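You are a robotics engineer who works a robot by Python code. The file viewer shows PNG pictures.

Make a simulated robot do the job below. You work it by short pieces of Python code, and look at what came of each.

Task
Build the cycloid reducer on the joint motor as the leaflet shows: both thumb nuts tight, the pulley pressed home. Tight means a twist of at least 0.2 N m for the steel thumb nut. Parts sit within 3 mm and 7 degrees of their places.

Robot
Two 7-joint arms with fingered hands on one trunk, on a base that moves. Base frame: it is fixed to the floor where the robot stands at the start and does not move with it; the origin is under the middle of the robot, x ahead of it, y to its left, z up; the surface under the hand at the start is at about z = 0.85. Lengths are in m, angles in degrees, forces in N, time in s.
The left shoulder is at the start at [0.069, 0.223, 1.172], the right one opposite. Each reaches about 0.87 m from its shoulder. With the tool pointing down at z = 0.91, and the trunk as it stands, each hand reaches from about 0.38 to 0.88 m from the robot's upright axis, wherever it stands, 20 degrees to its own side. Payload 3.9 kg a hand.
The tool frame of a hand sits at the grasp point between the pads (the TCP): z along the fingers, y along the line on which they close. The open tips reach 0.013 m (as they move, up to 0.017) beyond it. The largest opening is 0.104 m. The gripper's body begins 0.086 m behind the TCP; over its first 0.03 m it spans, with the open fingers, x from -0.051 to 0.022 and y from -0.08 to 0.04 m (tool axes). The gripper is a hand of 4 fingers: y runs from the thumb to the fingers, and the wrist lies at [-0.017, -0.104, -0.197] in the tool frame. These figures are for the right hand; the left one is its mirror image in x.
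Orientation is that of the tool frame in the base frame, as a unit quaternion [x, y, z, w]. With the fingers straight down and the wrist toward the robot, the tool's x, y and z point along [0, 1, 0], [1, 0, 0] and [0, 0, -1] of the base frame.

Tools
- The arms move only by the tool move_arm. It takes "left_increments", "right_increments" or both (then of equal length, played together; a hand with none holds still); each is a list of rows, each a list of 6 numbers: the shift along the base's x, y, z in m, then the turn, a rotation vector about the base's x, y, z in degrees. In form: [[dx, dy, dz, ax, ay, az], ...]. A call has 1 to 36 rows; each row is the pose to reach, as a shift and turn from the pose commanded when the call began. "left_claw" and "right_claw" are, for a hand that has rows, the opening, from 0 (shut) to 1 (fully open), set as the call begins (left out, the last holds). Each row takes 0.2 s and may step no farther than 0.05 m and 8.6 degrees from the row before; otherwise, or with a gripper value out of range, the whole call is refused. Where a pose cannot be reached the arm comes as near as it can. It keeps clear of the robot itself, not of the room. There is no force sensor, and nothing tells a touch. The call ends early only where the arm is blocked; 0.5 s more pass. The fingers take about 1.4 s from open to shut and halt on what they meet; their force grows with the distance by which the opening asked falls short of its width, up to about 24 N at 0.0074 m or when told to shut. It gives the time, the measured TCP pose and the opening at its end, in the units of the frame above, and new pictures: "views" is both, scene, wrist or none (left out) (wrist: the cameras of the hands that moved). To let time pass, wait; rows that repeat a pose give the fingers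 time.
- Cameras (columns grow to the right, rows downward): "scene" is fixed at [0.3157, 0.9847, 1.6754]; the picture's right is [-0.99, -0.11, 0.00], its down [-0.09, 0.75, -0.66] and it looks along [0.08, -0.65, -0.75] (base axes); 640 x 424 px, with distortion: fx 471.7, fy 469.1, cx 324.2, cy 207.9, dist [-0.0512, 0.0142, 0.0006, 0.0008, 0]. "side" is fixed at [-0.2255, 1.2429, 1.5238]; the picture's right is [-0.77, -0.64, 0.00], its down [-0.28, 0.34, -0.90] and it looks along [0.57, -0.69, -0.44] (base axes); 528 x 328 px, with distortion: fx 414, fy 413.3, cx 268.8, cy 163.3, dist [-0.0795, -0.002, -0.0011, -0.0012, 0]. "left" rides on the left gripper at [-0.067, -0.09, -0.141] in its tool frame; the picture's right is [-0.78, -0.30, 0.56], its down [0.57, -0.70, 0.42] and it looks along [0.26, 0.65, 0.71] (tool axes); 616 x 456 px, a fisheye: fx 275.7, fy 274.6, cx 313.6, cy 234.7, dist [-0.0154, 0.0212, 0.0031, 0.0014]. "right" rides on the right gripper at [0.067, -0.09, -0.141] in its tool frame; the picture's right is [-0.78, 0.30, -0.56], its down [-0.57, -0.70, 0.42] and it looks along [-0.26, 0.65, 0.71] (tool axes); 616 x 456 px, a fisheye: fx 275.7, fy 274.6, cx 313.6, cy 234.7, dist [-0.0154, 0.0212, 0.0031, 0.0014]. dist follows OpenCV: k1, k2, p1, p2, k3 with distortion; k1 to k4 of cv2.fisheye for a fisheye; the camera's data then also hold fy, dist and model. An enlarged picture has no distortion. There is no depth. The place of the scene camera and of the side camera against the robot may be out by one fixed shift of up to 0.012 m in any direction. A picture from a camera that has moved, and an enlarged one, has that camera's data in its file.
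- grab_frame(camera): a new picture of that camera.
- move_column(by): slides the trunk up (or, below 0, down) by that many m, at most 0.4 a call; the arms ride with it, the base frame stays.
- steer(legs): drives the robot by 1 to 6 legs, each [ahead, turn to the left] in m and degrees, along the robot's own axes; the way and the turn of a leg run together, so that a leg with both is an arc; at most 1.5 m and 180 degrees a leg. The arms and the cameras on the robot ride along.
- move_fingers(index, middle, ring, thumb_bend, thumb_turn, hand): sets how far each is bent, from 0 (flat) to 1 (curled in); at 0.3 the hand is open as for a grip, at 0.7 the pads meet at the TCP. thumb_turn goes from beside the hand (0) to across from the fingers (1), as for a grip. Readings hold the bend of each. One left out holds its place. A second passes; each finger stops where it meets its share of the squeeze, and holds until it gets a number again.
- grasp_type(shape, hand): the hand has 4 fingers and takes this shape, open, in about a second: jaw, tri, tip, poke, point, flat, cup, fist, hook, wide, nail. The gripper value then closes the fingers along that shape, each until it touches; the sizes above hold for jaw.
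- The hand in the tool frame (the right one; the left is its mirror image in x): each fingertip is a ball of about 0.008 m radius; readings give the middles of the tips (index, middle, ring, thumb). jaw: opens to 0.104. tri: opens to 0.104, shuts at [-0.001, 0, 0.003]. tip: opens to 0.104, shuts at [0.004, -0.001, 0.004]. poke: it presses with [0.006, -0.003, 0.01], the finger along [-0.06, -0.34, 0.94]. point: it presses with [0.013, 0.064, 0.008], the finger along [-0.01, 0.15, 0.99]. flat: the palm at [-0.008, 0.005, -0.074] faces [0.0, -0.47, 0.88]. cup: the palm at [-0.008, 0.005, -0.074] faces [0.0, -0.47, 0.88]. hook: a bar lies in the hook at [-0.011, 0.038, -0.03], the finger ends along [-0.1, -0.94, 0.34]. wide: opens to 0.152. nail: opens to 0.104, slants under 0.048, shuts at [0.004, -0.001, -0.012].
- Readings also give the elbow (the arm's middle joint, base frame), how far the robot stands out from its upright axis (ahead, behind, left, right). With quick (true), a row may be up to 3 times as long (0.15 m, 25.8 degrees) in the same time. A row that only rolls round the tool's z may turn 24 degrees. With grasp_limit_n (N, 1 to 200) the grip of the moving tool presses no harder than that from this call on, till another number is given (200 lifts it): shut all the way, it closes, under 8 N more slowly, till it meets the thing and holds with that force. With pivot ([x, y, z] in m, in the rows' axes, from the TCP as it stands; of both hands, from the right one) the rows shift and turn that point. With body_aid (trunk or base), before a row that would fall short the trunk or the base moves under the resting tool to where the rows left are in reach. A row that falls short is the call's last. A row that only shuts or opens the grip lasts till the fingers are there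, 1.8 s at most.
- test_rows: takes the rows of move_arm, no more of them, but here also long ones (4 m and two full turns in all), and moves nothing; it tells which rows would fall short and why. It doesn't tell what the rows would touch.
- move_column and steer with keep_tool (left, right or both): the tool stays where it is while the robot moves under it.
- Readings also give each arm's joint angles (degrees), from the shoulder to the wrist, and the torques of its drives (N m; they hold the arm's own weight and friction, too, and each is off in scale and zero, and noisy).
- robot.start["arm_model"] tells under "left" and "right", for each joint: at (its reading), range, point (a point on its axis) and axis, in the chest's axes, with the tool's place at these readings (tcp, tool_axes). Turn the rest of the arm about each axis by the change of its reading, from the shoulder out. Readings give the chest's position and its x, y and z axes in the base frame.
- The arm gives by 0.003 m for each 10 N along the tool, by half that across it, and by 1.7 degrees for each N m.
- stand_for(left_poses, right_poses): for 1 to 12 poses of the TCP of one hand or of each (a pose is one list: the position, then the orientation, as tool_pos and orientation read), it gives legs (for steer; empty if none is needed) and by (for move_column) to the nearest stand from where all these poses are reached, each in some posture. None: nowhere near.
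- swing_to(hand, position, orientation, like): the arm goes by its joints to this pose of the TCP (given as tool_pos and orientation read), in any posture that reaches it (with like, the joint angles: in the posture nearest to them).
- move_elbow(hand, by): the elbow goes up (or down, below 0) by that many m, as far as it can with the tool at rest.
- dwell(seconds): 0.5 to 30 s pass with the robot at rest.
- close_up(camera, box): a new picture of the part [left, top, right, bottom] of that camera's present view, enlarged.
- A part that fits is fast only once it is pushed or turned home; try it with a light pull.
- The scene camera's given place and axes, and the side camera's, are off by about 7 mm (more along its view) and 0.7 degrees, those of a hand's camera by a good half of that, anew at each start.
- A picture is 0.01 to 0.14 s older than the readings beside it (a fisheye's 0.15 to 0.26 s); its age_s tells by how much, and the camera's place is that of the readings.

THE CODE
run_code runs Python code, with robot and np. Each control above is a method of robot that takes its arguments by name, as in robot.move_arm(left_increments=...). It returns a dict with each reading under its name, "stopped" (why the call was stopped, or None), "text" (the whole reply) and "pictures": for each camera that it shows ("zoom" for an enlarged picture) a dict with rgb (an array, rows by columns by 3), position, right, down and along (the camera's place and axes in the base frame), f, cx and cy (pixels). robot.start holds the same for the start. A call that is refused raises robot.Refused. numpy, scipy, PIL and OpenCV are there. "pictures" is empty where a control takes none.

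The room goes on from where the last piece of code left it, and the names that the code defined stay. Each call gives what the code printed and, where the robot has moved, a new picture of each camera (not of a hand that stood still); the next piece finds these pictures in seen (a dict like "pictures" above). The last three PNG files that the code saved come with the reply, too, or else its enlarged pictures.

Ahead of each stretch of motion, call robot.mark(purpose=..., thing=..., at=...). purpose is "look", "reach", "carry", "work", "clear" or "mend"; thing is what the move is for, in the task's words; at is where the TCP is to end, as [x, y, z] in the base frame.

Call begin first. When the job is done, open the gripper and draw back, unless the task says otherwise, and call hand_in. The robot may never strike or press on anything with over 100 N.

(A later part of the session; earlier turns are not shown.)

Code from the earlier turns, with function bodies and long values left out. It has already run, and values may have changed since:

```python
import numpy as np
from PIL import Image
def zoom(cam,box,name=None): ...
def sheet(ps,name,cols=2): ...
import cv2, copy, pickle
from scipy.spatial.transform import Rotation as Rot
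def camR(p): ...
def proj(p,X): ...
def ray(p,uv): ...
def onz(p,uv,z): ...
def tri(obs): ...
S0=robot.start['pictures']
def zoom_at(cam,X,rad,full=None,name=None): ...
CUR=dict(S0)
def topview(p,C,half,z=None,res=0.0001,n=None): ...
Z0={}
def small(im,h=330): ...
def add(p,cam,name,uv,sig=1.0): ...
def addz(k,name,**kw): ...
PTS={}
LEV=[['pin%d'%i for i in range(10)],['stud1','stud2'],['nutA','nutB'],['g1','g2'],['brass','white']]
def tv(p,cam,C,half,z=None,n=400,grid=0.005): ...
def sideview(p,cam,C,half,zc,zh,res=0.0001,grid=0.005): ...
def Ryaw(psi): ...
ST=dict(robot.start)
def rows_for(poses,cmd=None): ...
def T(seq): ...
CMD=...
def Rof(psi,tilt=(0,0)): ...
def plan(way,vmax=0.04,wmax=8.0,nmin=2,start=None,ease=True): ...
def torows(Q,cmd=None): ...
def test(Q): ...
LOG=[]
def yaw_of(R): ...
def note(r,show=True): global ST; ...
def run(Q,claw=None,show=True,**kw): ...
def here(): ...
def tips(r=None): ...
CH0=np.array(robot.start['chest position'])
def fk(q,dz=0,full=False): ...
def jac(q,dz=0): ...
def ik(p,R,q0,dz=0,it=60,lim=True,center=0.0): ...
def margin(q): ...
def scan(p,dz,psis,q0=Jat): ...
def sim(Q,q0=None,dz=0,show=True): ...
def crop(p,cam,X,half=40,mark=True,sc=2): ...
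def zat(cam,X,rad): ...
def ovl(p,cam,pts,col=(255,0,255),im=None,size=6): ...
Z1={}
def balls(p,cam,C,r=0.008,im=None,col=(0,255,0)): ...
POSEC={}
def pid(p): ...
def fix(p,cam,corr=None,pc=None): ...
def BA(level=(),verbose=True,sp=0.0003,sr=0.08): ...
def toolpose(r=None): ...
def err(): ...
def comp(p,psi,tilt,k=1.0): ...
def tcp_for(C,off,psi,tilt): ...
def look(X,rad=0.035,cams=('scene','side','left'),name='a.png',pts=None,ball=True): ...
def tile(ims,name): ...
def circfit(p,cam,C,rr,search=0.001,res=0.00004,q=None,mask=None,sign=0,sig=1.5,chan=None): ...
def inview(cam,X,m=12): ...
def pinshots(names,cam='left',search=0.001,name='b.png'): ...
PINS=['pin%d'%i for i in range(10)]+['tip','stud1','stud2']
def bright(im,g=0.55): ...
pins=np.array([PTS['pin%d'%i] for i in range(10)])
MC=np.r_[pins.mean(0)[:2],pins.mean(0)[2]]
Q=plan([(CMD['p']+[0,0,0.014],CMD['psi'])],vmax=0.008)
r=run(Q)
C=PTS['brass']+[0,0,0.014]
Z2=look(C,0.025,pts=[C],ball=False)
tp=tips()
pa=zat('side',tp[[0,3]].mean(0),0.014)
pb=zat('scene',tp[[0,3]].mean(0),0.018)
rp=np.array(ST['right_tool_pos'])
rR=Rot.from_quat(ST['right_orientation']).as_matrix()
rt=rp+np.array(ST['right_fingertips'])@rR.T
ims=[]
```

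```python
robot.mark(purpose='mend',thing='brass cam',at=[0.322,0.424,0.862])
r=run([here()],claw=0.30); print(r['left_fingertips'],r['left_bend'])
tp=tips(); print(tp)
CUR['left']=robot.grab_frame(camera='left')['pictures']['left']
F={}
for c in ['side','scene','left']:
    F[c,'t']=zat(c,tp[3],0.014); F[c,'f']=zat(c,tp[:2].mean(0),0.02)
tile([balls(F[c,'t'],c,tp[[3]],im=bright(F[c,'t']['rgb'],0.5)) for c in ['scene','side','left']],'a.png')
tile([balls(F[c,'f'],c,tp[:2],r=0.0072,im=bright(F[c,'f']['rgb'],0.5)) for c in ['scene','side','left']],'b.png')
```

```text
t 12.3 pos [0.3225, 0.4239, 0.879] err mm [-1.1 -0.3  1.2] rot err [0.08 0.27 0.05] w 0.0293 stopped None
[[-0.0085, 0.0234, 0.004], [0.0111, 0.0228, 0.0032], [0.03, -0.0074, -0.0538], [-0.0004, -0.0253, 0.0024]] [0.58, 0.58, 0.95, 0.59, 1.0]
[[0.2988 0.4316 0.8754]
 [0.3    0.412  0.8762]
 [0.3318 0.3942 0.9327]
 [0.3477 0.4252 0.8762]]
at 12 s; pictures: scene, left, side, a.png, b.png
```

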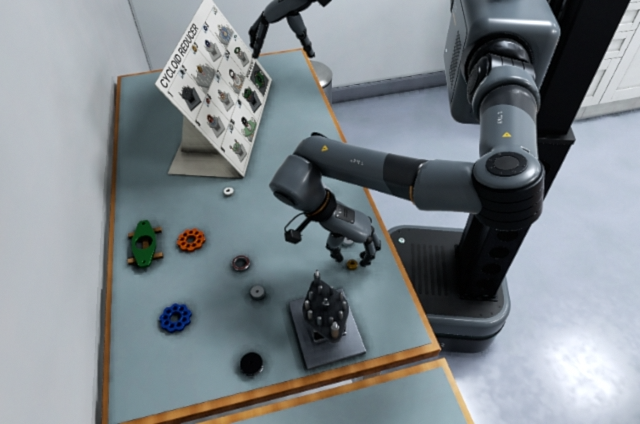

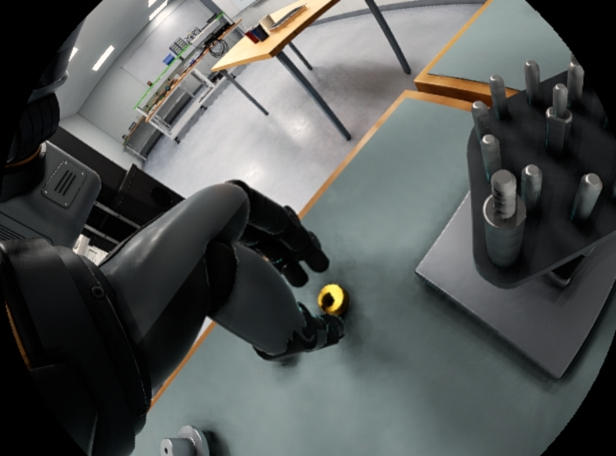

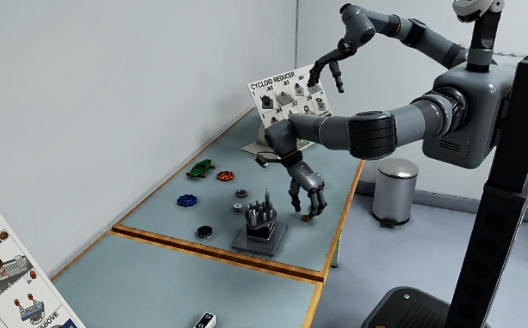

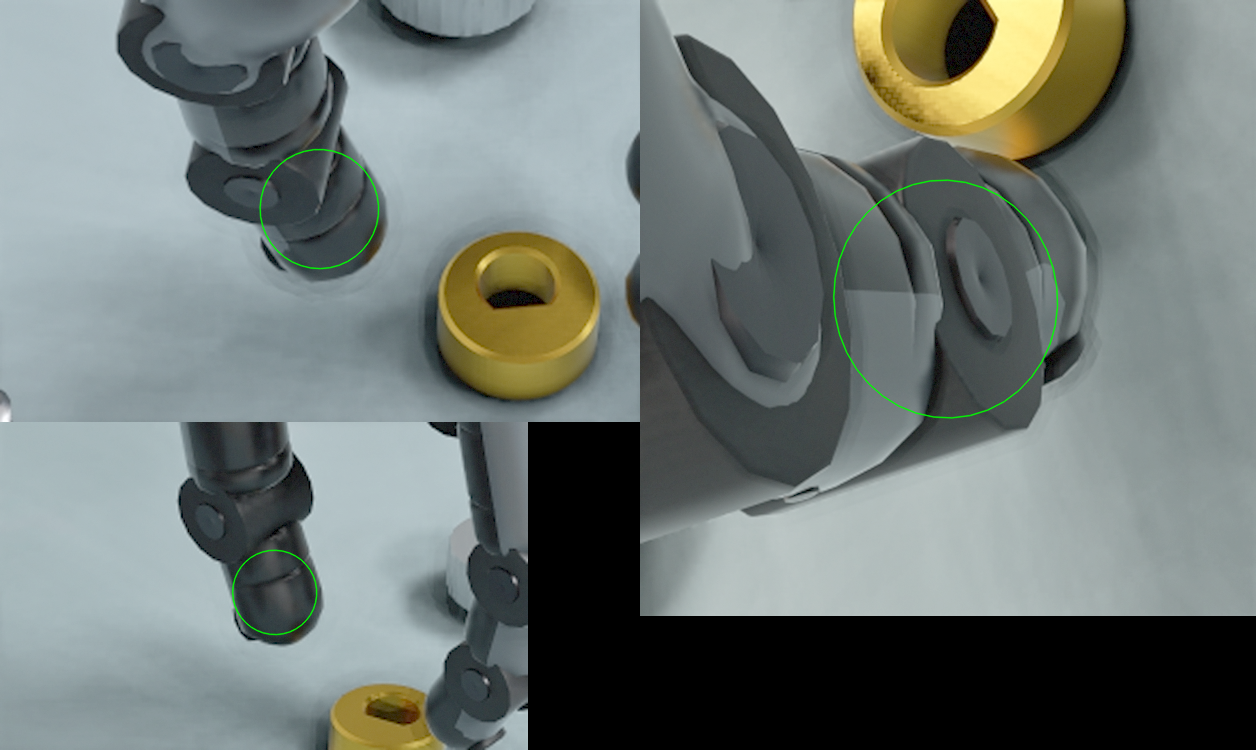

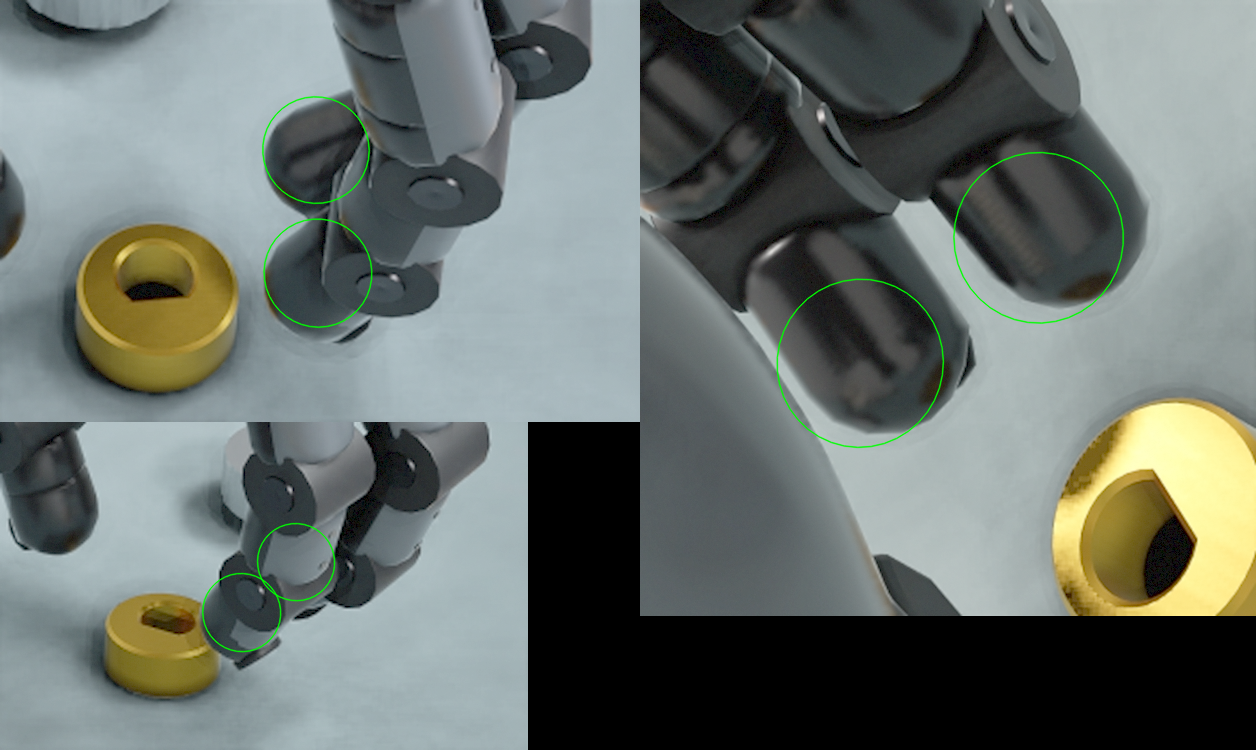

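```python
g=robot.grab_frame(camera='left'); print(g['text']); print(g.keys())
print(Z2['left']['position'],CUR['left']['position'],g['pictures']['left']['position'])
# nominal mount from the start picture
p0=S0['left']; R0=Rot.from_quat(robot.start['left_orientation']).as_matrix()
print('mount',R0.T@(p0['position']-np.array(robot.start['left_tool_pos'])), R0.T@camR(p0))
for p in (Z1['m1'],Z2['left'],CUR['left']):
    Rt=camR(p)@(R0.T@camR(p0)).T; print(p['position']-Rt@(R0.T@(p0['position']-np.array(robot.start['left_tool_pos']))),yaw_of(Rt),Rt[:,2])
print(CMD['p'])
o=pinshots(PINS,search=0.002)
for L in LOG: print(L['time'],L['left_tool_pos'],L['cmd']['p'],L['left_joint angles'],L['chest position'],np.round(fk(L['left_joint angles'],L['chest position'][2]-CH0[2])[0],4))
```

```text
taken
dict_keys(['stopped', 'text', 'taken', 'pictures'])
[0.4116 0.4961 1.0168] [0.4114 0.4961 1.017 ] [0.4114 0.4961 1.017 ]
mount [-0.0657 -0.09   -0.1417] [[-0.7754  0.5736  0.2641]
 [-0.2996 -0.7024  0.6457]
 [ 0.5558  0.4215  0.7165]]
[0.3189 0.4268 0.9051] -177.77793744161173 [ 0.002   0.0007 -1.    ]
[0.3213 0.427  0.877 ] -177.96711174562216 [-0.0193 -0.0015 -0.9998]
[0.321  0.427  0.8772] -177.978668936883 [-0.0195 -0.0016 -0.9998]
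[0.3236 0.4242 0.8778]
pin0 [-0.1   1.25] r 2.10 s 4.54
pin1 [-0.11  1.13] r 2.10 s 4.73
pin2 [-0.07  1.04] r 2.10 s 4.43
pin3 [ 0.4  -0.02] r 1.86 s 2.65
pin4 [0.2  1.19] r 1.90 s 2.70
pin5 [-0.17  0.99] r 1.92 s 3.47
pin9 [-0.18  1.17] r 2.10 s 4.36
tip [-0.29  1.07] r 1.61 s 4.46
stud1 [-0.14  1.25] r 1.98 s 4.11
0.9 [0.4126, 0.4527, 1.2217] [0.4127 0.4527 1.2216] [-2.8, 81.1, 51.8, 119.6, 90.3, -103.3, 22.6] [-0.001, 0.0002, 1.1723] [0.4107 0.4523 1.2223]
6.2 [0.3188, 0.4239, 0.9048] [0.3201 0.425  0.905 ] [0.7, 97.8, -12.2, 122.8, 110.8, -106.6, -145.4] [-0.001, 0.0001, 1.1723] [0.3181 0.4245 0.9061]
7.7 [0.3212, 0.4254, 0.8645] [0.3235 0.4254 0.8627] [12.1, 91.8, -28.0, 118.5, 106.0, -108.0, -145.2] [-0.0003, -0.0011, 1.1678] [0.3213 0.4257 0.8637]
8.5 [0.321, 0.4245, 0.8641] [0.3236 0.4242 0.8638] [10.2, 94.1, -26.8, 120.5, 106.1, -104.6, -145.5] [-0.0004, -0.0006, 1.1678] [0.3204 0.4239 0.8637]
10.2 [0.3214, 0.4245, 0.864] [0.3236 0.4242 0.8638] [10.3, 94.0, -26.9, 120.4, 106.1, -104.7, -145.5] [-0.0004, -0.0001, 1.1685] [0.3205 0.4239 0.8641]
11.1 [0.3236, 0.4238, 0.8771] [0.3236 0.4242 0.8778] [10.6, 95.6, -25.6, 120.9, 108.2, -105.3, -145.5] [-0.0003, -0.0, 1.1685] [0.3215 0.4237 0.8774]
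12.3 [0.3225, 0.4239, 0.879] [0.3236 0.4242 0.8778] [10.4, 95.8, -25.5, 121.0, 108.4, -105.2, -145.6] [-0.0003, -0.0, 1.1685] [0.3204 0.4236 0.8775]
at 12 s; pictures: b.png
```

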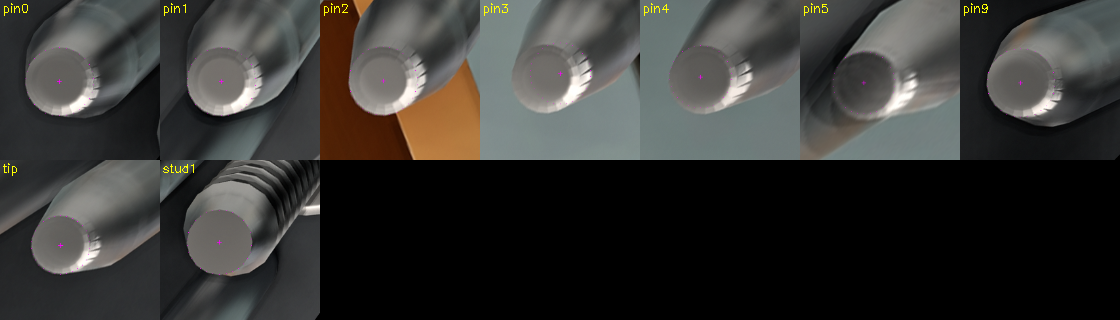

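```python
RM=Ryaw(0).T@camR(S0['left']); RM=Rot.from_quat(robot.start['left_orientation']).as_matrix().T@camR(S0['left']); PM=np.array([-0.067,-0.09,-0.141])
def pose_of(p):
    Rt=camR(p)@RM.T; return p['position']-Rt@PM,Rt
def toolpose(r=None): return pose_of(CUR['left'])
def snap():
    CUR['left']=robot.grab_frame(camera='left')['pictures']['left']; p,R=toolpose(); ep,ey,et=err()
    print('tool',p,'yaw %.2f'%yaw_of(R),'err mm',np.round(ep*1000,1),'yaw %.2f'%ey,'tilt',np.round(et,2))
def tips(r=None):
    p,R=toolpose(); return p+np.array(ST['left_fingertips'])@R.T
snap()
ph,Rh=pose_of(Z1['m1']); tph=ph+np.array(LOG[1]['left_fingertips'])@Rh.T
tp=tips()
KN=[(Z1['fs'],'scene',tph[3],(127,224),4),(Z1['fs'],'scene',tph[0],(408,277),4),(Z1['fd'],'side',tph[3],(136,128),4),(Z1['fd'],'side',tph[0],(296,218),4),
      (Z1['fl'],'left',tph[0],(332,160),6),(Z1['fl'],'left',tph[1],(224,236),6)]
TO={3:[(F['scene','t'],'scene',(326,220)),(F['side','t'],'side',(280.5,180.5)),(F['left','t'],'left',(335,269))],
    0:[(F['scene','f'],'scene',(320,284)),(F['side','f'],'side',(240,199)),(F['left','f'],'left',(421,220))],
    1:[(F['scene','f'],'scene',(319,161)),(F['left','f'],'left',(245,349))]}
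for i,L in TO.items():
    for p,c,uv in L: KN.append((p,c,tp[i],uv,9 if c=='left' else 5))
for n in ['pin0','pin1','pin2','pin9','tip','stud1','pin5']: add(o[n][0],'left',n,o[n][1],2.0)
s=BA(LEV,sp=0.0005,sr=0.15)
p,R=toolpose()
for i,L in TO.items():
    X,e=tri([(fix(p_,c),uv) for p_,c,uv in L]); print(i,X,'reading',tp[i],'in tool',np.round((X-p)@R*1000,1),e*1000)
for n in ['brass','tip','pin0','nutA','green' if 0 else 'g1']: print(n,PTS[n])
```

```text
tool [0.3211 0.4257 0.8778] yaw -177.98 err mm [-2.5  1.6  0. ] yaw 0.13 tilt [-0.41 -0.02]
rms 0.5258577686510407 known [ 0.6 -1.  -0.3 -0.3  0.1 -0.4 -0.3 -0.1  0.4  0.4  0.9 -0.3  0.1  0.4 -1.   0.1 -0.5  0.5  1.1  0.1  0.7  0.3 -0.3  0.2  0.7  0.1 -0.4 -0.2]
scene [0.0985 0.1581 0.9052] [1.4105 3.8767 9.9841]
side [-0.1928  0.0414 -0.2767] [-0.6747  6.9184  0.7166]
left [ 0.2399 -0.2351  0.2331] [-1.7117 -4.8749 -4.1151]
right [ 0.2154  0.017  -0.41  ] [-0.4479 -0.4057 -0.576 ]
 pose [0.3223 0.387  1.363 ] [0.01 0.09 0.01] [-0.22 -0.2   0.14]
 pose [0.406  0.4958 1.047 ] [-0.08  0.09  0.06] [-0.36  0.53  0.09]
 pose [0.4114 0.4961 1.017 ] [ 0.04  0.03 -0.09] [-0.07 -0.48 -0.03]
3 [0.346  0.4265 0.8747] reading [0.3463 0.427  0.875 ] in tool [  0.1 -25.    2.6] [0.3854 0.4626 0.3084]
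0 [0.2979 0.4336 0.8747] reading [0.2973 0.4334 0.8743] in tool [-8.7 22.9  3.6] [0.1781 0.1891 0.2558]
1 [0.2991 0.4139 0.8753] reading [0.2986 0.4138 0.8751] in tool [11.1 22.3  3. ] [0.0374 0.0374]
brass [0.3205 0.4239 0.8606]
tip [0.3597 0.5721 0.9587]
pin0 [0.3719 0.5423 0.9494]
nutA [0.3322 0.3665 0.8647]
g1 [0.785  0.3699 0.869 ]
at 12 s; pictures: none, as the robot has not moved
```

```python
def ring(C,r,z,a0=0,a1=360,n=60):
    t=np.radians(np.linspace(a0,a1,n)); return np.c_[C[0]+r*np.cos(t),C[1]+r*np.sin(t),np.full(n,z)]
def dots(p,cam,pts,im=None,col=(255,0,255),sc=1,q=None):
    im=cv2.resize(p['rgb'],None,fx=sc,fy=sc,interpolation=cv2.INTER_CUBIC) if im is None else im
    for u,v in (proj(q or fix(p,cam),pts)+0.5)*sc-0.5:
        if 0<=u<im.shape[1]-1 and 0<=v<im.shape[0]-1: cv2.circle(im,(int(round(u*16)),int(round(v*16))),12,col,-1,cv2.LINE_AA,4)
    return im
def prof(p,cam,C,r,zc,zh=0.012,res=0.00005,w=0.004):
    """side view at the near wall of a round part"""
    q=fix(p,cam); d=(q['position']-C)[:2]; d/=np.linalg.norm(d)
    return sideview(p,cam,np.r_[C[:2]+d*r,0],w,zc,zh,res=res,grid=0.002)
ims=[]
for k,r_ in [('brass',0.011),('white',0.011),('bearing',0.0175),('nutA',0.013)]:
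    for c in ['side','scene']: ims.append(bright(prof(Z0[k,c],c,PTS[k],r_,0.857),0.7))
Image.fromarray(np.concatenate(ims,1)).save('a.png')
Image.fromarray(tv(Z0['bearing','left'],'left',PTS['bearing'],0.02,n=500)).save('b.png')
```

```text
at 12 s; pictures: a.png, b.png
```

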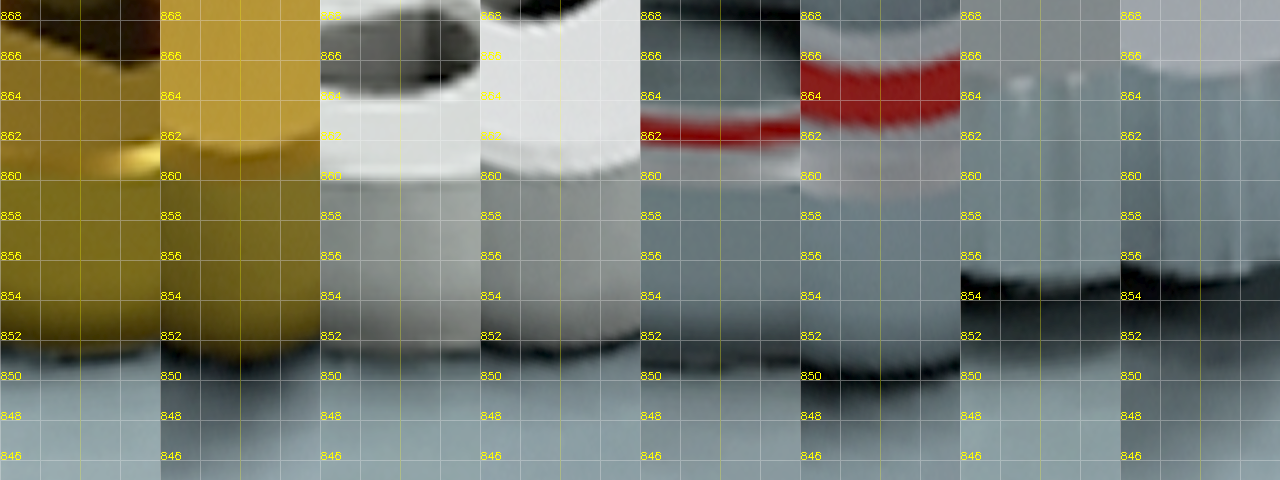

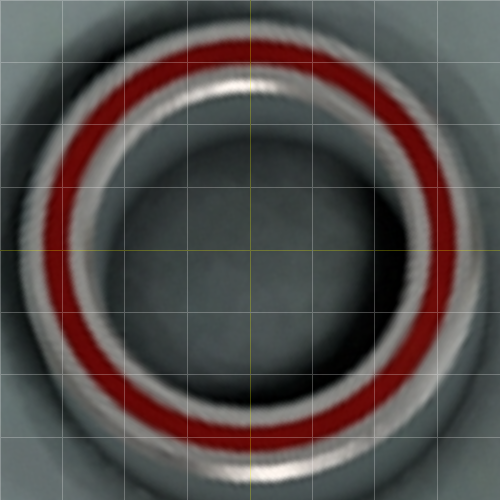

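```python
def findtop(C,rr,cams=('scene','side','left'),rad=0.02,search=0.002,name=None,**kw):
    obs=[];ims=[];Z={}
    for c in cams:
        p=zat(c,C,rad); Z[c]=p; X,r_,sc,im=circfit(p,c,C,rr,search,res=0.00008,**kw); print(c,X,'r %.2f s %.2f'%(r_*1000,sc))
        obs.append((fix(p,c),proj(fix(p,c),X)[0])); ims.append(im)
    if name: sheet(ims,name,cols=3)
    X,e=tri(obs); print('->',X,np.round(e*1000,2)); return X,Z
Bn,_=findtop(PTS['brass'],(0.0101,0.0105),name='b.png')
ZT=0.8509
pc=POSEC.get(pid(CUR['left']),np.zeros(6))
p,R=toolpose(); ptrue=p+pc[3:]
want=np.array([Bn[0],Bn[1],0])-R@np.array([0.0010,0.0010,0]); want[2]=ZT+0.0115-0.0013
d=want-ptrue; print(d)
Q=plan([(CMD['p']+d*[1,1,0.5],CMD['psi']),(CMD['p']+d,CMD['psi'])],vmax=0.008)
r=run(Q,show=False); snap(); print(r['left_joint torques'],r['left_fingertips']); print(tips()[[0,1,3]])
```

```text
scene [0.3198 0.4263 0.8606] r 10.29 s 3.62
side [0.32   0.426  0.8606] r 10.26 s 2.17
left [0.3188 0.4261 0.8606] r 10.34 s 5.60
-> [0.3195 0.4267 0.8614] [0.25 0.15 0.29]
[-0.0005  0.0025 -0.0167]
tool [0.3226 0.4263 0.8632] yaw -177.92 err mm [-0.5 -0.3  2. ] yaw 0.19 tilt [ 0.37 -0.13]
[6.01, 9.26, 7.44, -0.4, -0.37, 0.23, -0.02] [[-0.0085, 0.0234, 0.004], [0.0111, 0.0228, 0.0032], [0.03, -0.0074, -0.0538], [-0.0001, -0.0236, 0.0028]]
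[[0.2988 0.4339 0.8593]
 [0.3002 0.4144 0.8601]
 [0.3461 0.4273 0.8602]]
at 13 s; pictures: scene, left, side, b.png
```

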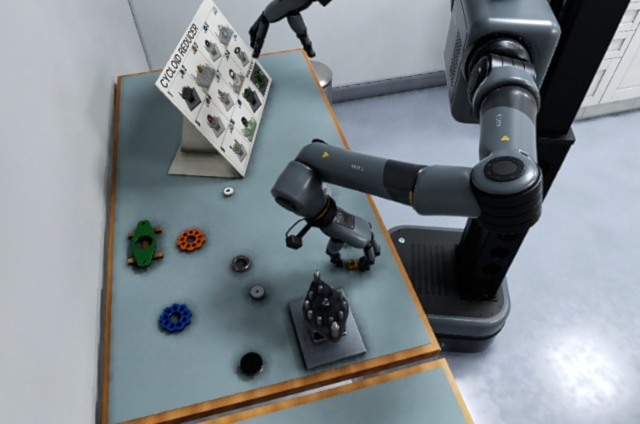

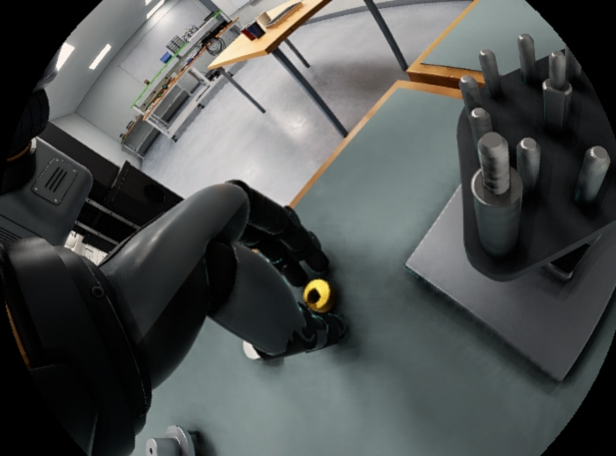

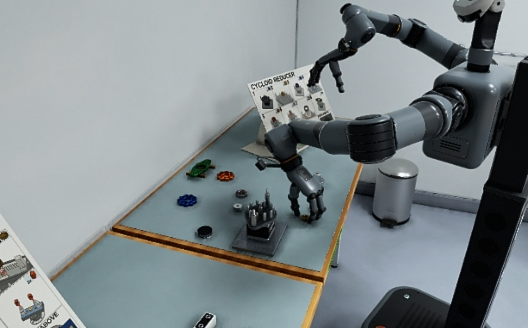

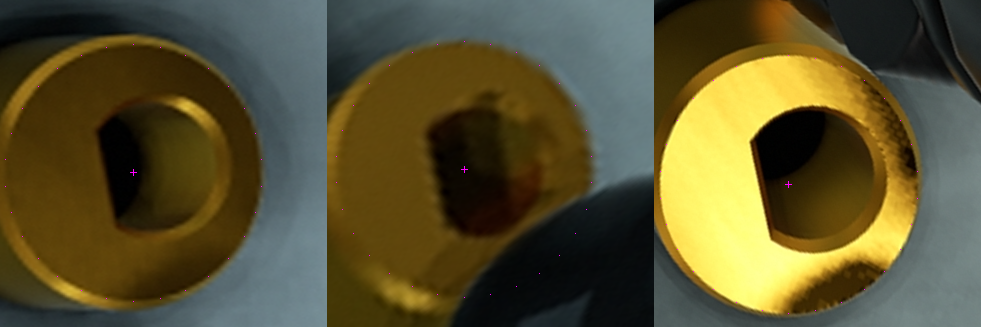

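```python
tp=tips()
F={c:zat(c,Bn,0.028) for c in ['scene','side','left']}
F['side']=zat('side',Bn,0.02)
ims=[]
for c in ['scene','side','left']:
    im=bright(F[c]['rgb'],0.5); im=balls(F[c],c,tp[:2],r=0.0072,im=im); im=balls(F[c],c,tp[[3]],r=0.0081,im=im); ims.append(im)
tile(ims,'a.png')
o=pinshots(PINS,search=0.002,name=None)
X,r_,sc,im=circfit(F['left'],'left',np.r_[Bn[:2],0.8607],(0.0101,0.0105),0.002,res=0.00008); print(X)
```

```text
pin0 [ 0.3  -1.26] r 2.10 s 4.63
pin1 [ 0.37 -1.42] r 2.10 s 4.83
pin2 [ 0.39 -1.52] r 2.10 s 3.60
pin3 [ 0.68 -1.47] r 1.86 s 2.82
pin4 [ 0.54 -1.29] r 1.92 s 2.88
pin9 [ 0.19 -1.11] r 2.13 s 3.88
tip [ 0.15 -1.09] r 1.47 s 3.49
stud1 [ 0.21 -1.27] r 1.99 s 3.99
[0.3202 0.4249 0.8607]
at 13 s; pictures: a.png
```

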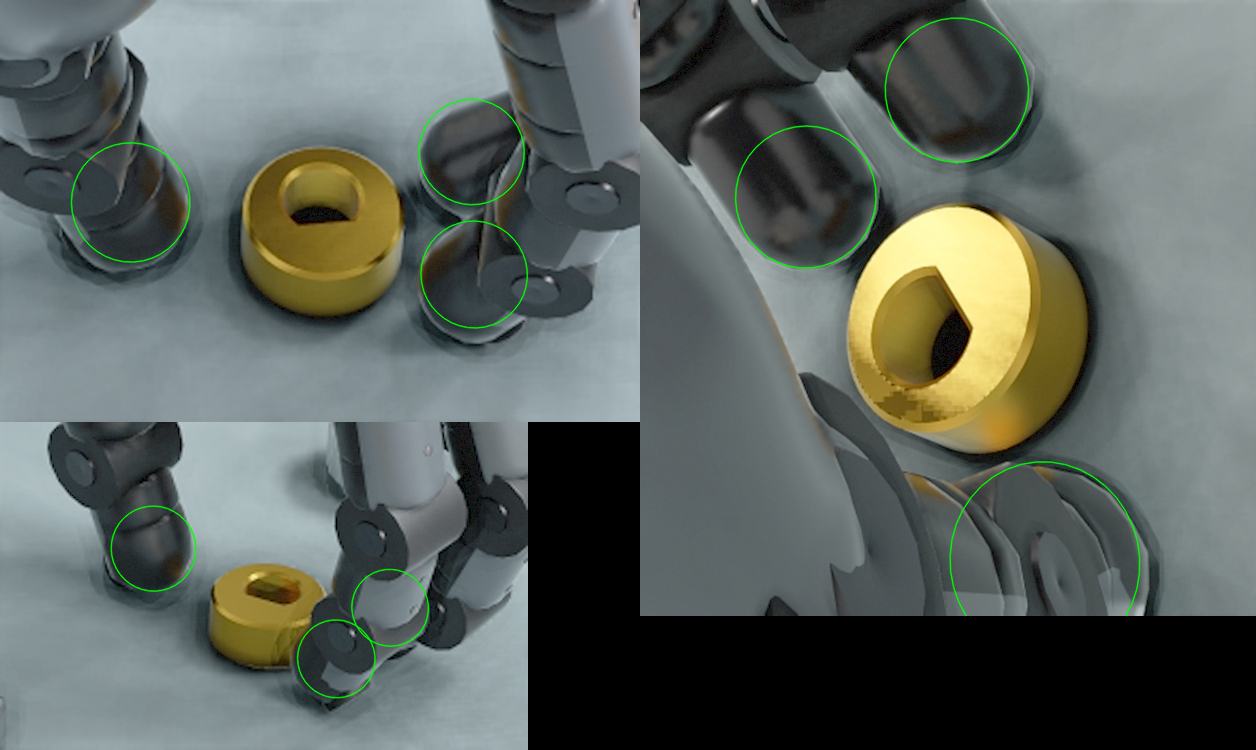

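```python
r=run([here()],claw=0.0,grasp_limit_n=5,show=False); snap(); print(r['time'],r['left_fingertips'],r['left_grip_width'],r['left_joint torques']); print(tips()[[0,1,3]])
def look2(X,rad=0.022,name='a.png',g=0.6):
    tp=tips(); F={c:zat(c,X,rad) for c in ['scene','side','left']}; ims=[]
    for c in F:
        im=bright(F[c]['rgb'],g); im=balls(F[c],c,tp[:2],r=0.0072,im=im); im=balls(F[c],c,tp[[3]],r=0.0081,im=im); ims.append(im)
    tile(ims,name); return F
G1=look2(Bn)
```

```text
tool [0.3248 0.4272 0.8628] yaw -178.03 err mm [1.8 0.6 1.7] yaw 0.08 tilt [ 0.58 -0.26]
14.7 [[-0.0079, 0.0127, 0.004], [0.0109, 0.0134, 0.0038], [0.0301, -0.0071, -0.0563], [0.0003, -0.0187, 0.0029]] 0.0131 [5.44, 8.86, 6.32, -0.68, 0.09, -0.49, -0.06]
[[0.3119 0.4347 0.8588]
 [0.3118 0.4159 0.859 ]
 [0.3435 0.4275 0.8598]]
at 15 s; pictures: scene, left, side, a.png
```

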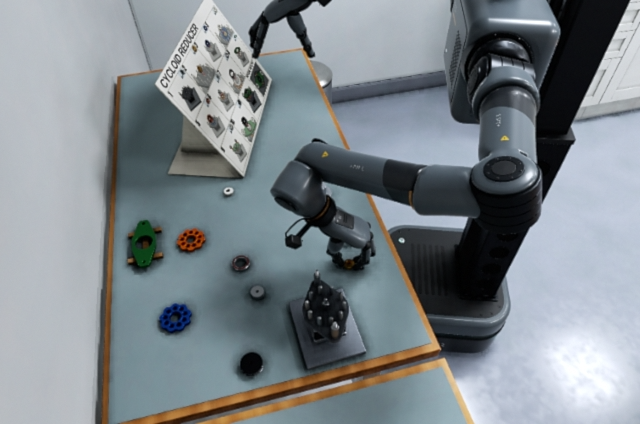

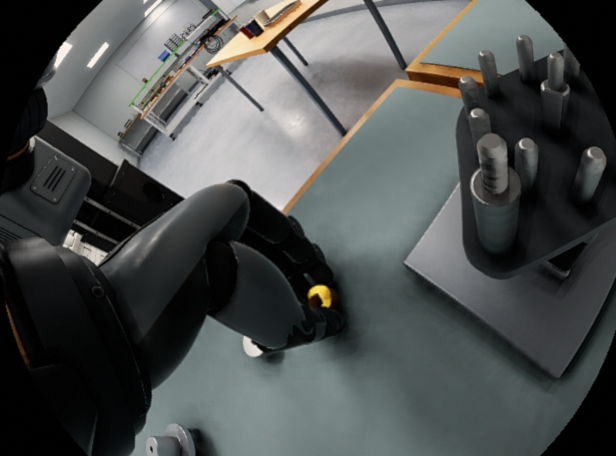

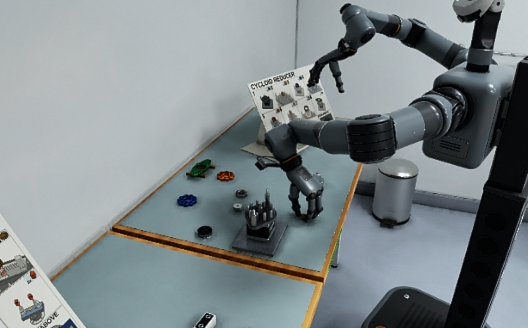

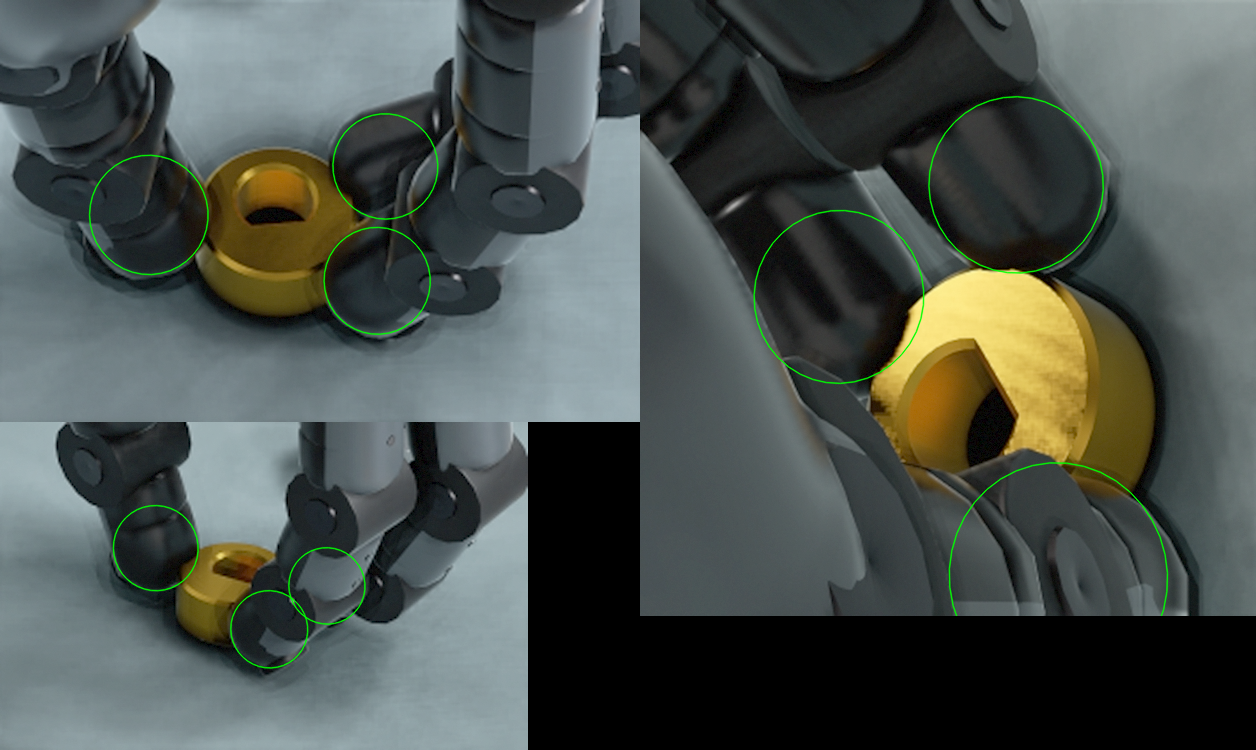

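```python
robot.mark(purpose='carry',thing='brass cam',at=[float(MC[0]),float(MC[1]),0.955])
h=here(); Q=np.array([h+[0,0,dz,0,0,0] for dz in (0.001,0.002,0.004,0.007,0.010)])
r=run(Q,show=False); snap(); print(r['time'],r['left_fingertips'],r['left_grip_width'],r['left_joint torques']); print(tips()[[0,1,3]])
G2=look2(tips()[[0,1,3,3]].mean(0))
```

```text
tool [0.3226 0.4277 0.8711] yaw -177.93 err mm [-0.4  1.  -0.1] yaw 0.18 tilt [ 0.12 -0.13]
16.2 [[-0.008, 0.009, 0.0036], [0.0105, 0.0099, 0.004], [0.0302, -0.0056, -0.0632], [-0.0004, -0.0101, 0.0024]] 0.0061 [7.88, 10.88, 8.99, -0.89, -0.5, -0.24, -0.04]
[[0.3133 0.4354 0.8676]
 [0.3131 0.4168 0.8671]
 [0.3327 0.4285 0.8685]]
at 16 s; pictures: scene, left, side, a.png
```

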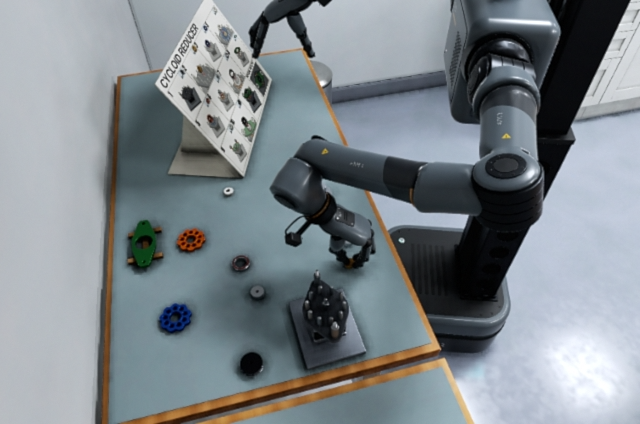

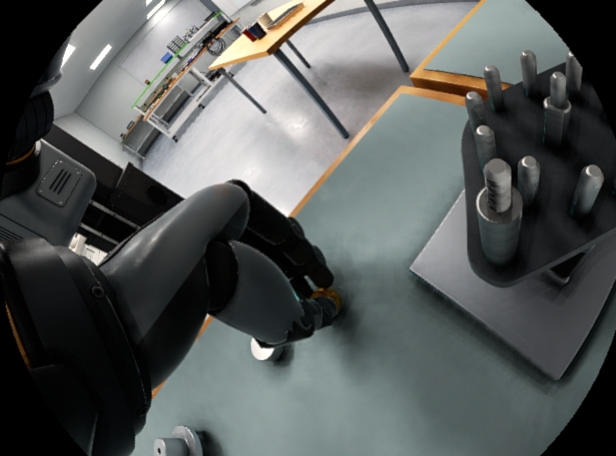

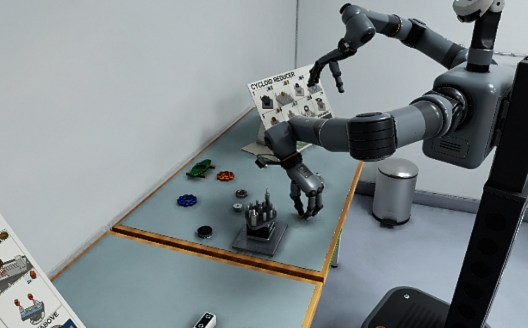

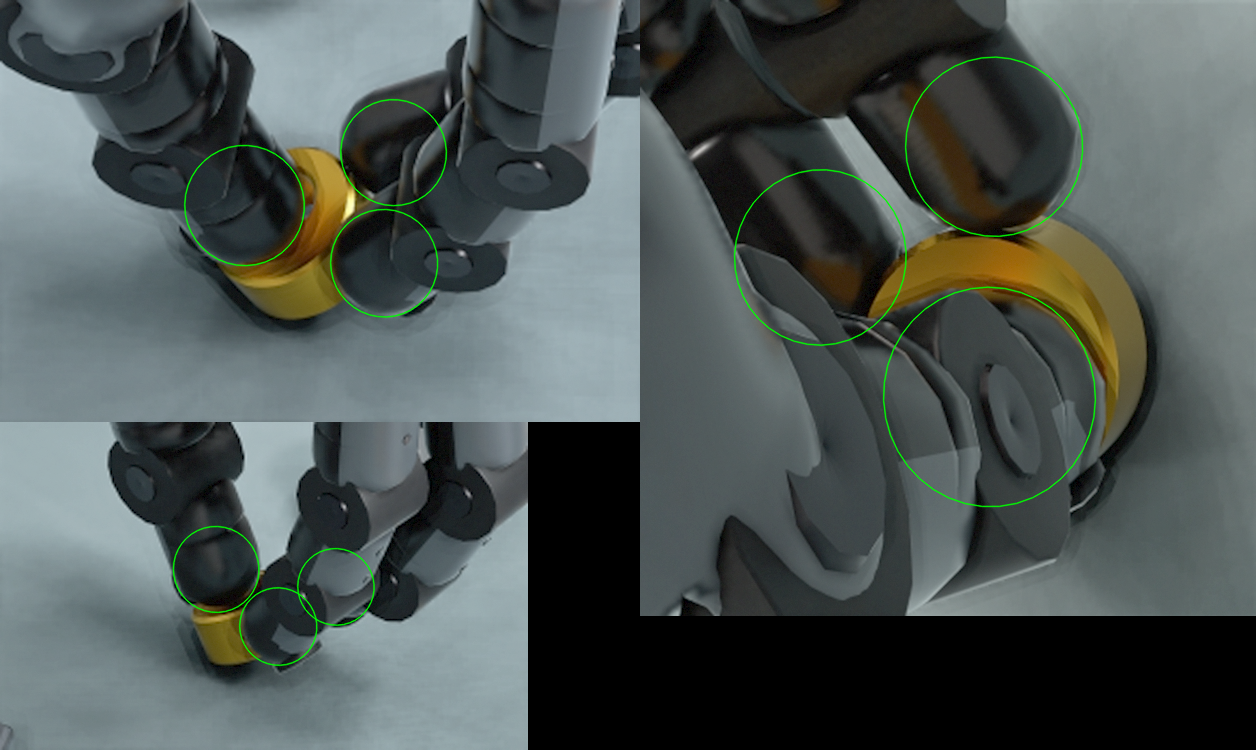

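```python
C=np.array([0.326,0.4262,0.8607])
obs=[];ims=[]
for c in ['scene','side','left']:
    X,r_,sc,im=circfit(G1[c],c,C,(0.0101,0.0105),0.002,res=0.00008); print(c,X,r_,sc); obs.append((fix(G1[c],c),proj(fix(G1[c],c),X)[0])); ims.append(im)
print(tri(obs[:2]),tri(obs))
print('thumb',tri([(fix(G1['scene'],'scene'),(148,221)),(fix(G1['side'],'side'),(156,131))]))
print('index',tri([(fix(G1['scene'],'scene'),(377,285)),(fix(G1['side'],'side'),(267,209))]))
a=cv2.resize(bright(G1['side']['rgb'],0.5)[40:270,60:380],None,fx=2,fy=2,interpolation=cv2.INTER_CUBIC)
b=cv2.resize(bright(G2['side']['rgb'],0.5)[40:270,110:430],None,fx=2,fy=2,interpolation=cv2.INTER_CUBIC)
sheet([a,b],'a.png')
for L in LOG[-4:]: print(L['left_bend'],L['left_grip_width'])
```

```text
scene [0.3261 0.4258 0.8607] 0.010232201834862386 2.645296202180142
side [0.3265 0.4256 0.8607] 0.0101 1.6877126597642786
left [0.3275 0.4261 0.8607] 0.010192140672782875 3.450285776605499
(array([0.3261, 0.4262, 0.8612]), array([0., 0.])) (array([0.3266, 0.4254, 0.8601]), array([0.0005, 0.0004, 0.0006]))
thumb (array([0.3435, 0.4276, 0.8585]), array([0.0002, 0.0002]))
index (array([0.3118, 0.4354, 0.8587]), array([0., 0.]))
[0.58, 0.58, 0.95, 0.59, 1.0] 0.0293
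[0.58, 0.58, 0.95, 0.59, 1.0] 0.0298
[0.67, 0.66, 0.97, 0.65, 1.0] 0.0131
[0.69, 0.68, 1.0, 0.67, 1.0] 0.0061
at 16 s; pictures: a.png
```

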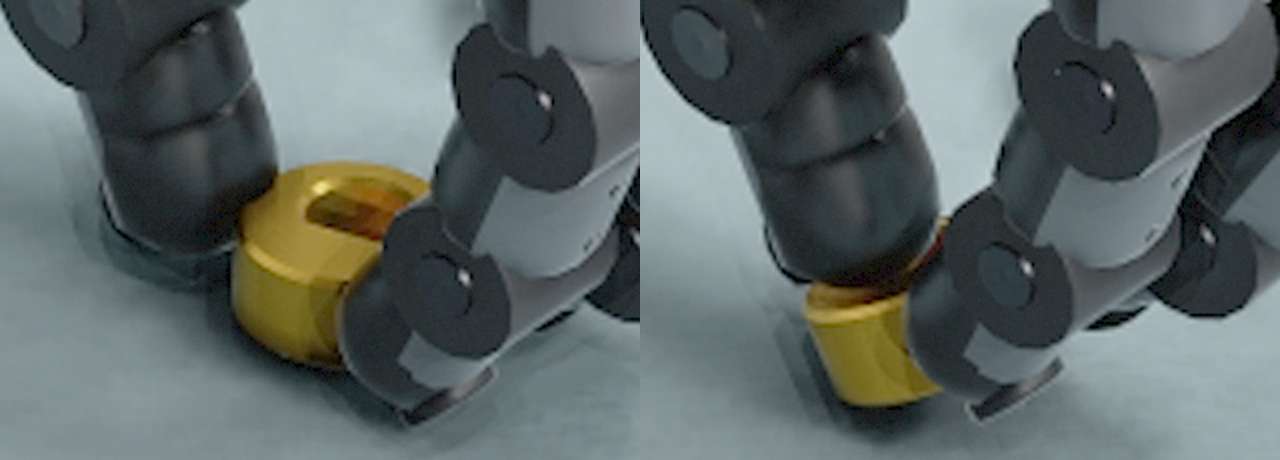

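```python
robot.mark(purpose='mend',thing='brass cam',at=[0.324,0.427,0.86])
h=here()
r=run([h+[0,0,-0.002,0,0,0],h+[0,0,-0.003,0,0,0],h+[0,0,-0.003,0,0,0],h+[0,0,0.004,0,0,0],h+[0,0,0.013,0,0,0]],claw=0.32,show=False)
r=robot.grasp_type(shape='nail',hand='left'); note(r,False); print(r['left_fingertips'],r['left_grip_width'])
r=run([here()],claw=0.31,show=False); snap(); print(r['time'],r['left_fingertips'],r['left_grip_width'],r['left_bend']); tp=tips(); print(tp)
G2=look2(tp[[0,3]].mean(0)-[0,0,0.008],0.035)
```

```text
[[-0.0116, 0.0564, 0.0034], [0.0113, -0.0032, -0.041], [0.0302, -0.007, -0.0544], [0.0001, -0.0605, 0.0018]] 0.1027
tool [0.323  0.4263 0.8842] yaw -177.90 err mm [-0.1 -0.3  0.1] yaw 0.21 tilt [ 0.08 -0.04]
20.6 [[-0.0082, 0.0222, -0.0123], [0.0112, -0.0042, -0.0459], [0.0302, -0.007, -0.0544], [-0.0009, -0.0253, -0.0122]] 0.0327 [0.7, 0.93, 0.95, 0.5, 1.0]
[[0.3006 0.4337 0.8968]
 [0.3281 0.4153 0.9301]
 [0.3317 0.3964 0.9386]
 [0.3484 0.4281 0.8962]]
at 21 s; pictures: scene, left, side, a.png
```

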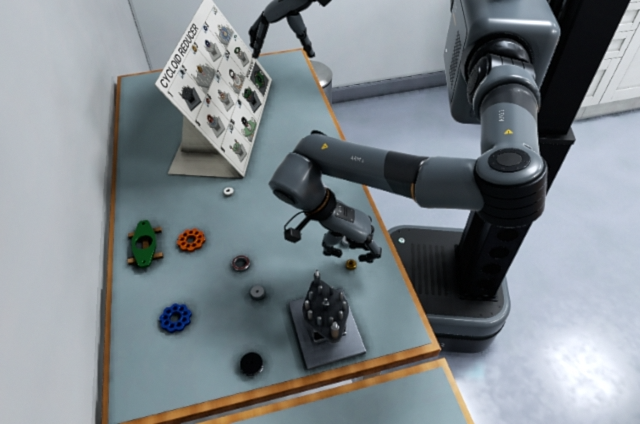

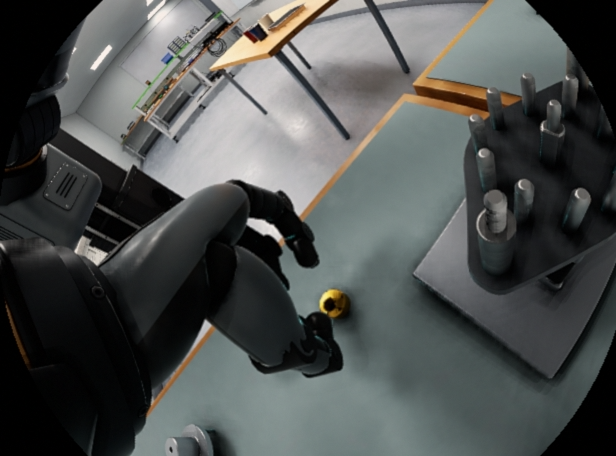

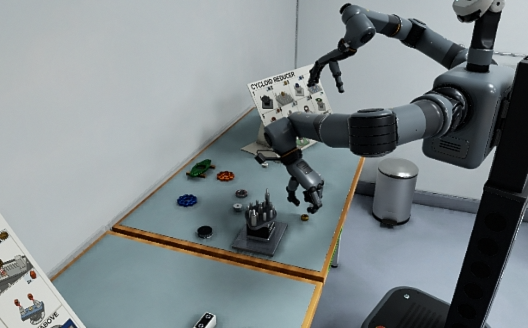

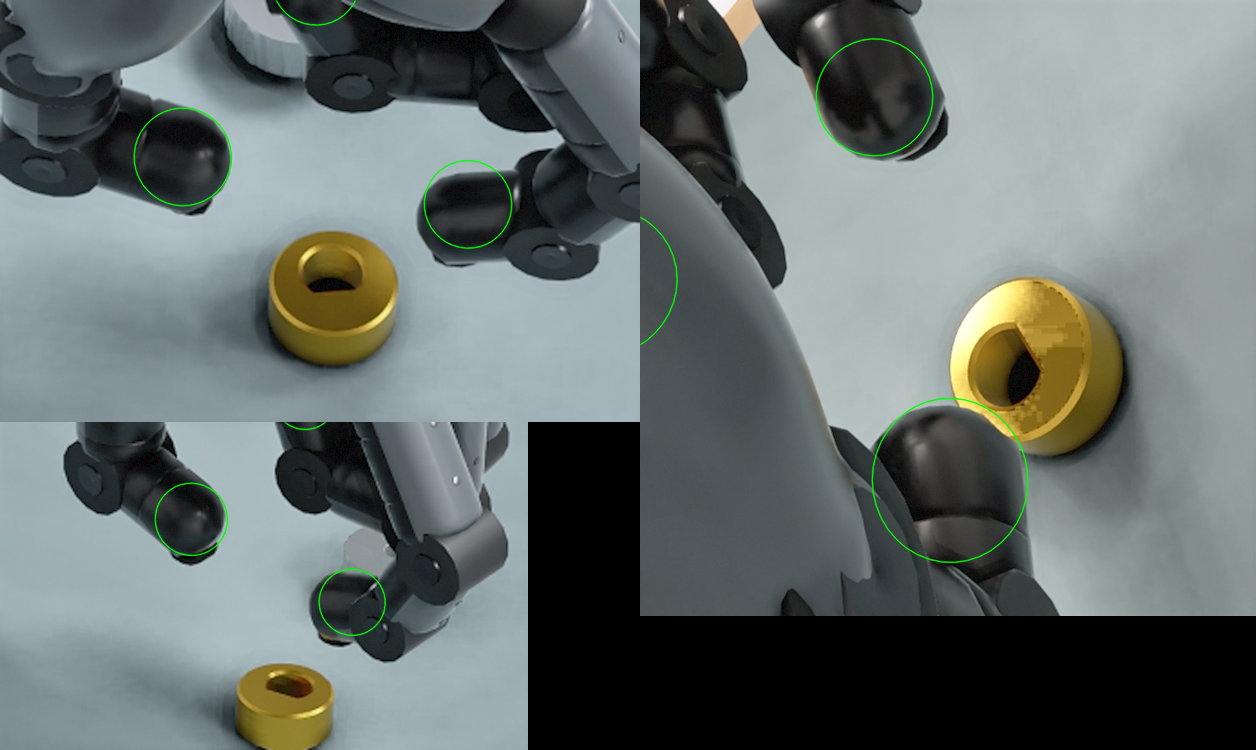

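```python
C=np.array([0.324,0.4265,0.8607]); seenat={}
for c in ['scene','left']:
    p=zat(c,C,0.02); X,r_,sc,im=circfit(p,c,C,(0.0101,0.0105),0.004,res=0.00008); print(c,X,r_,sc); seenat[c]=X
p,R=toolpose(); mid=tips()[[0,3]].mean(0)
d=seenat['left']-mid; d[2]=ZT+0.0062-mid[2]; print(d)
Q=plan([(CMD['p']+d*[1,1,0.5],CMD['psi']),(CMD['p']+d,CMD['psi'])],vmax=0.012)
r=run(Q,show=False); snap(); print(r['left_joint torques'],r['left_fingertips']); print(tips()[[0,3]])
G1=look2(seenat['scene'],0.03)
```

```text
scene [0.3221 0.426  0.8607] 0.010340318302387267 4.023110617115269
left [0.3216 0.4241 0.8607] 0.01035233421750663 4.453734742589132
[-0.0029 -0.0068 -0.0394]
tool [0.3192 0.4202 0.8457] yaw -177.94 err mm [-1.   0.3  0.9] yaw 0.17 tilt [ 0.05 -0.03]
[7.26, 10.92, 8.62, -0.27, -0.37, -0.21, 0.06] [[-0.0098, 0.0225, -0.012], [0.0112, -0.0042, -0.0459], [0.0294, -0.008, -0.0548], [-0.0009, -0.0253, -0.0122]]
[[0.2965 0.4291 0.8579]
 [0.3446 0.422  0.8576]]
at 22 s; pictures: scene, left, side, a.png
```

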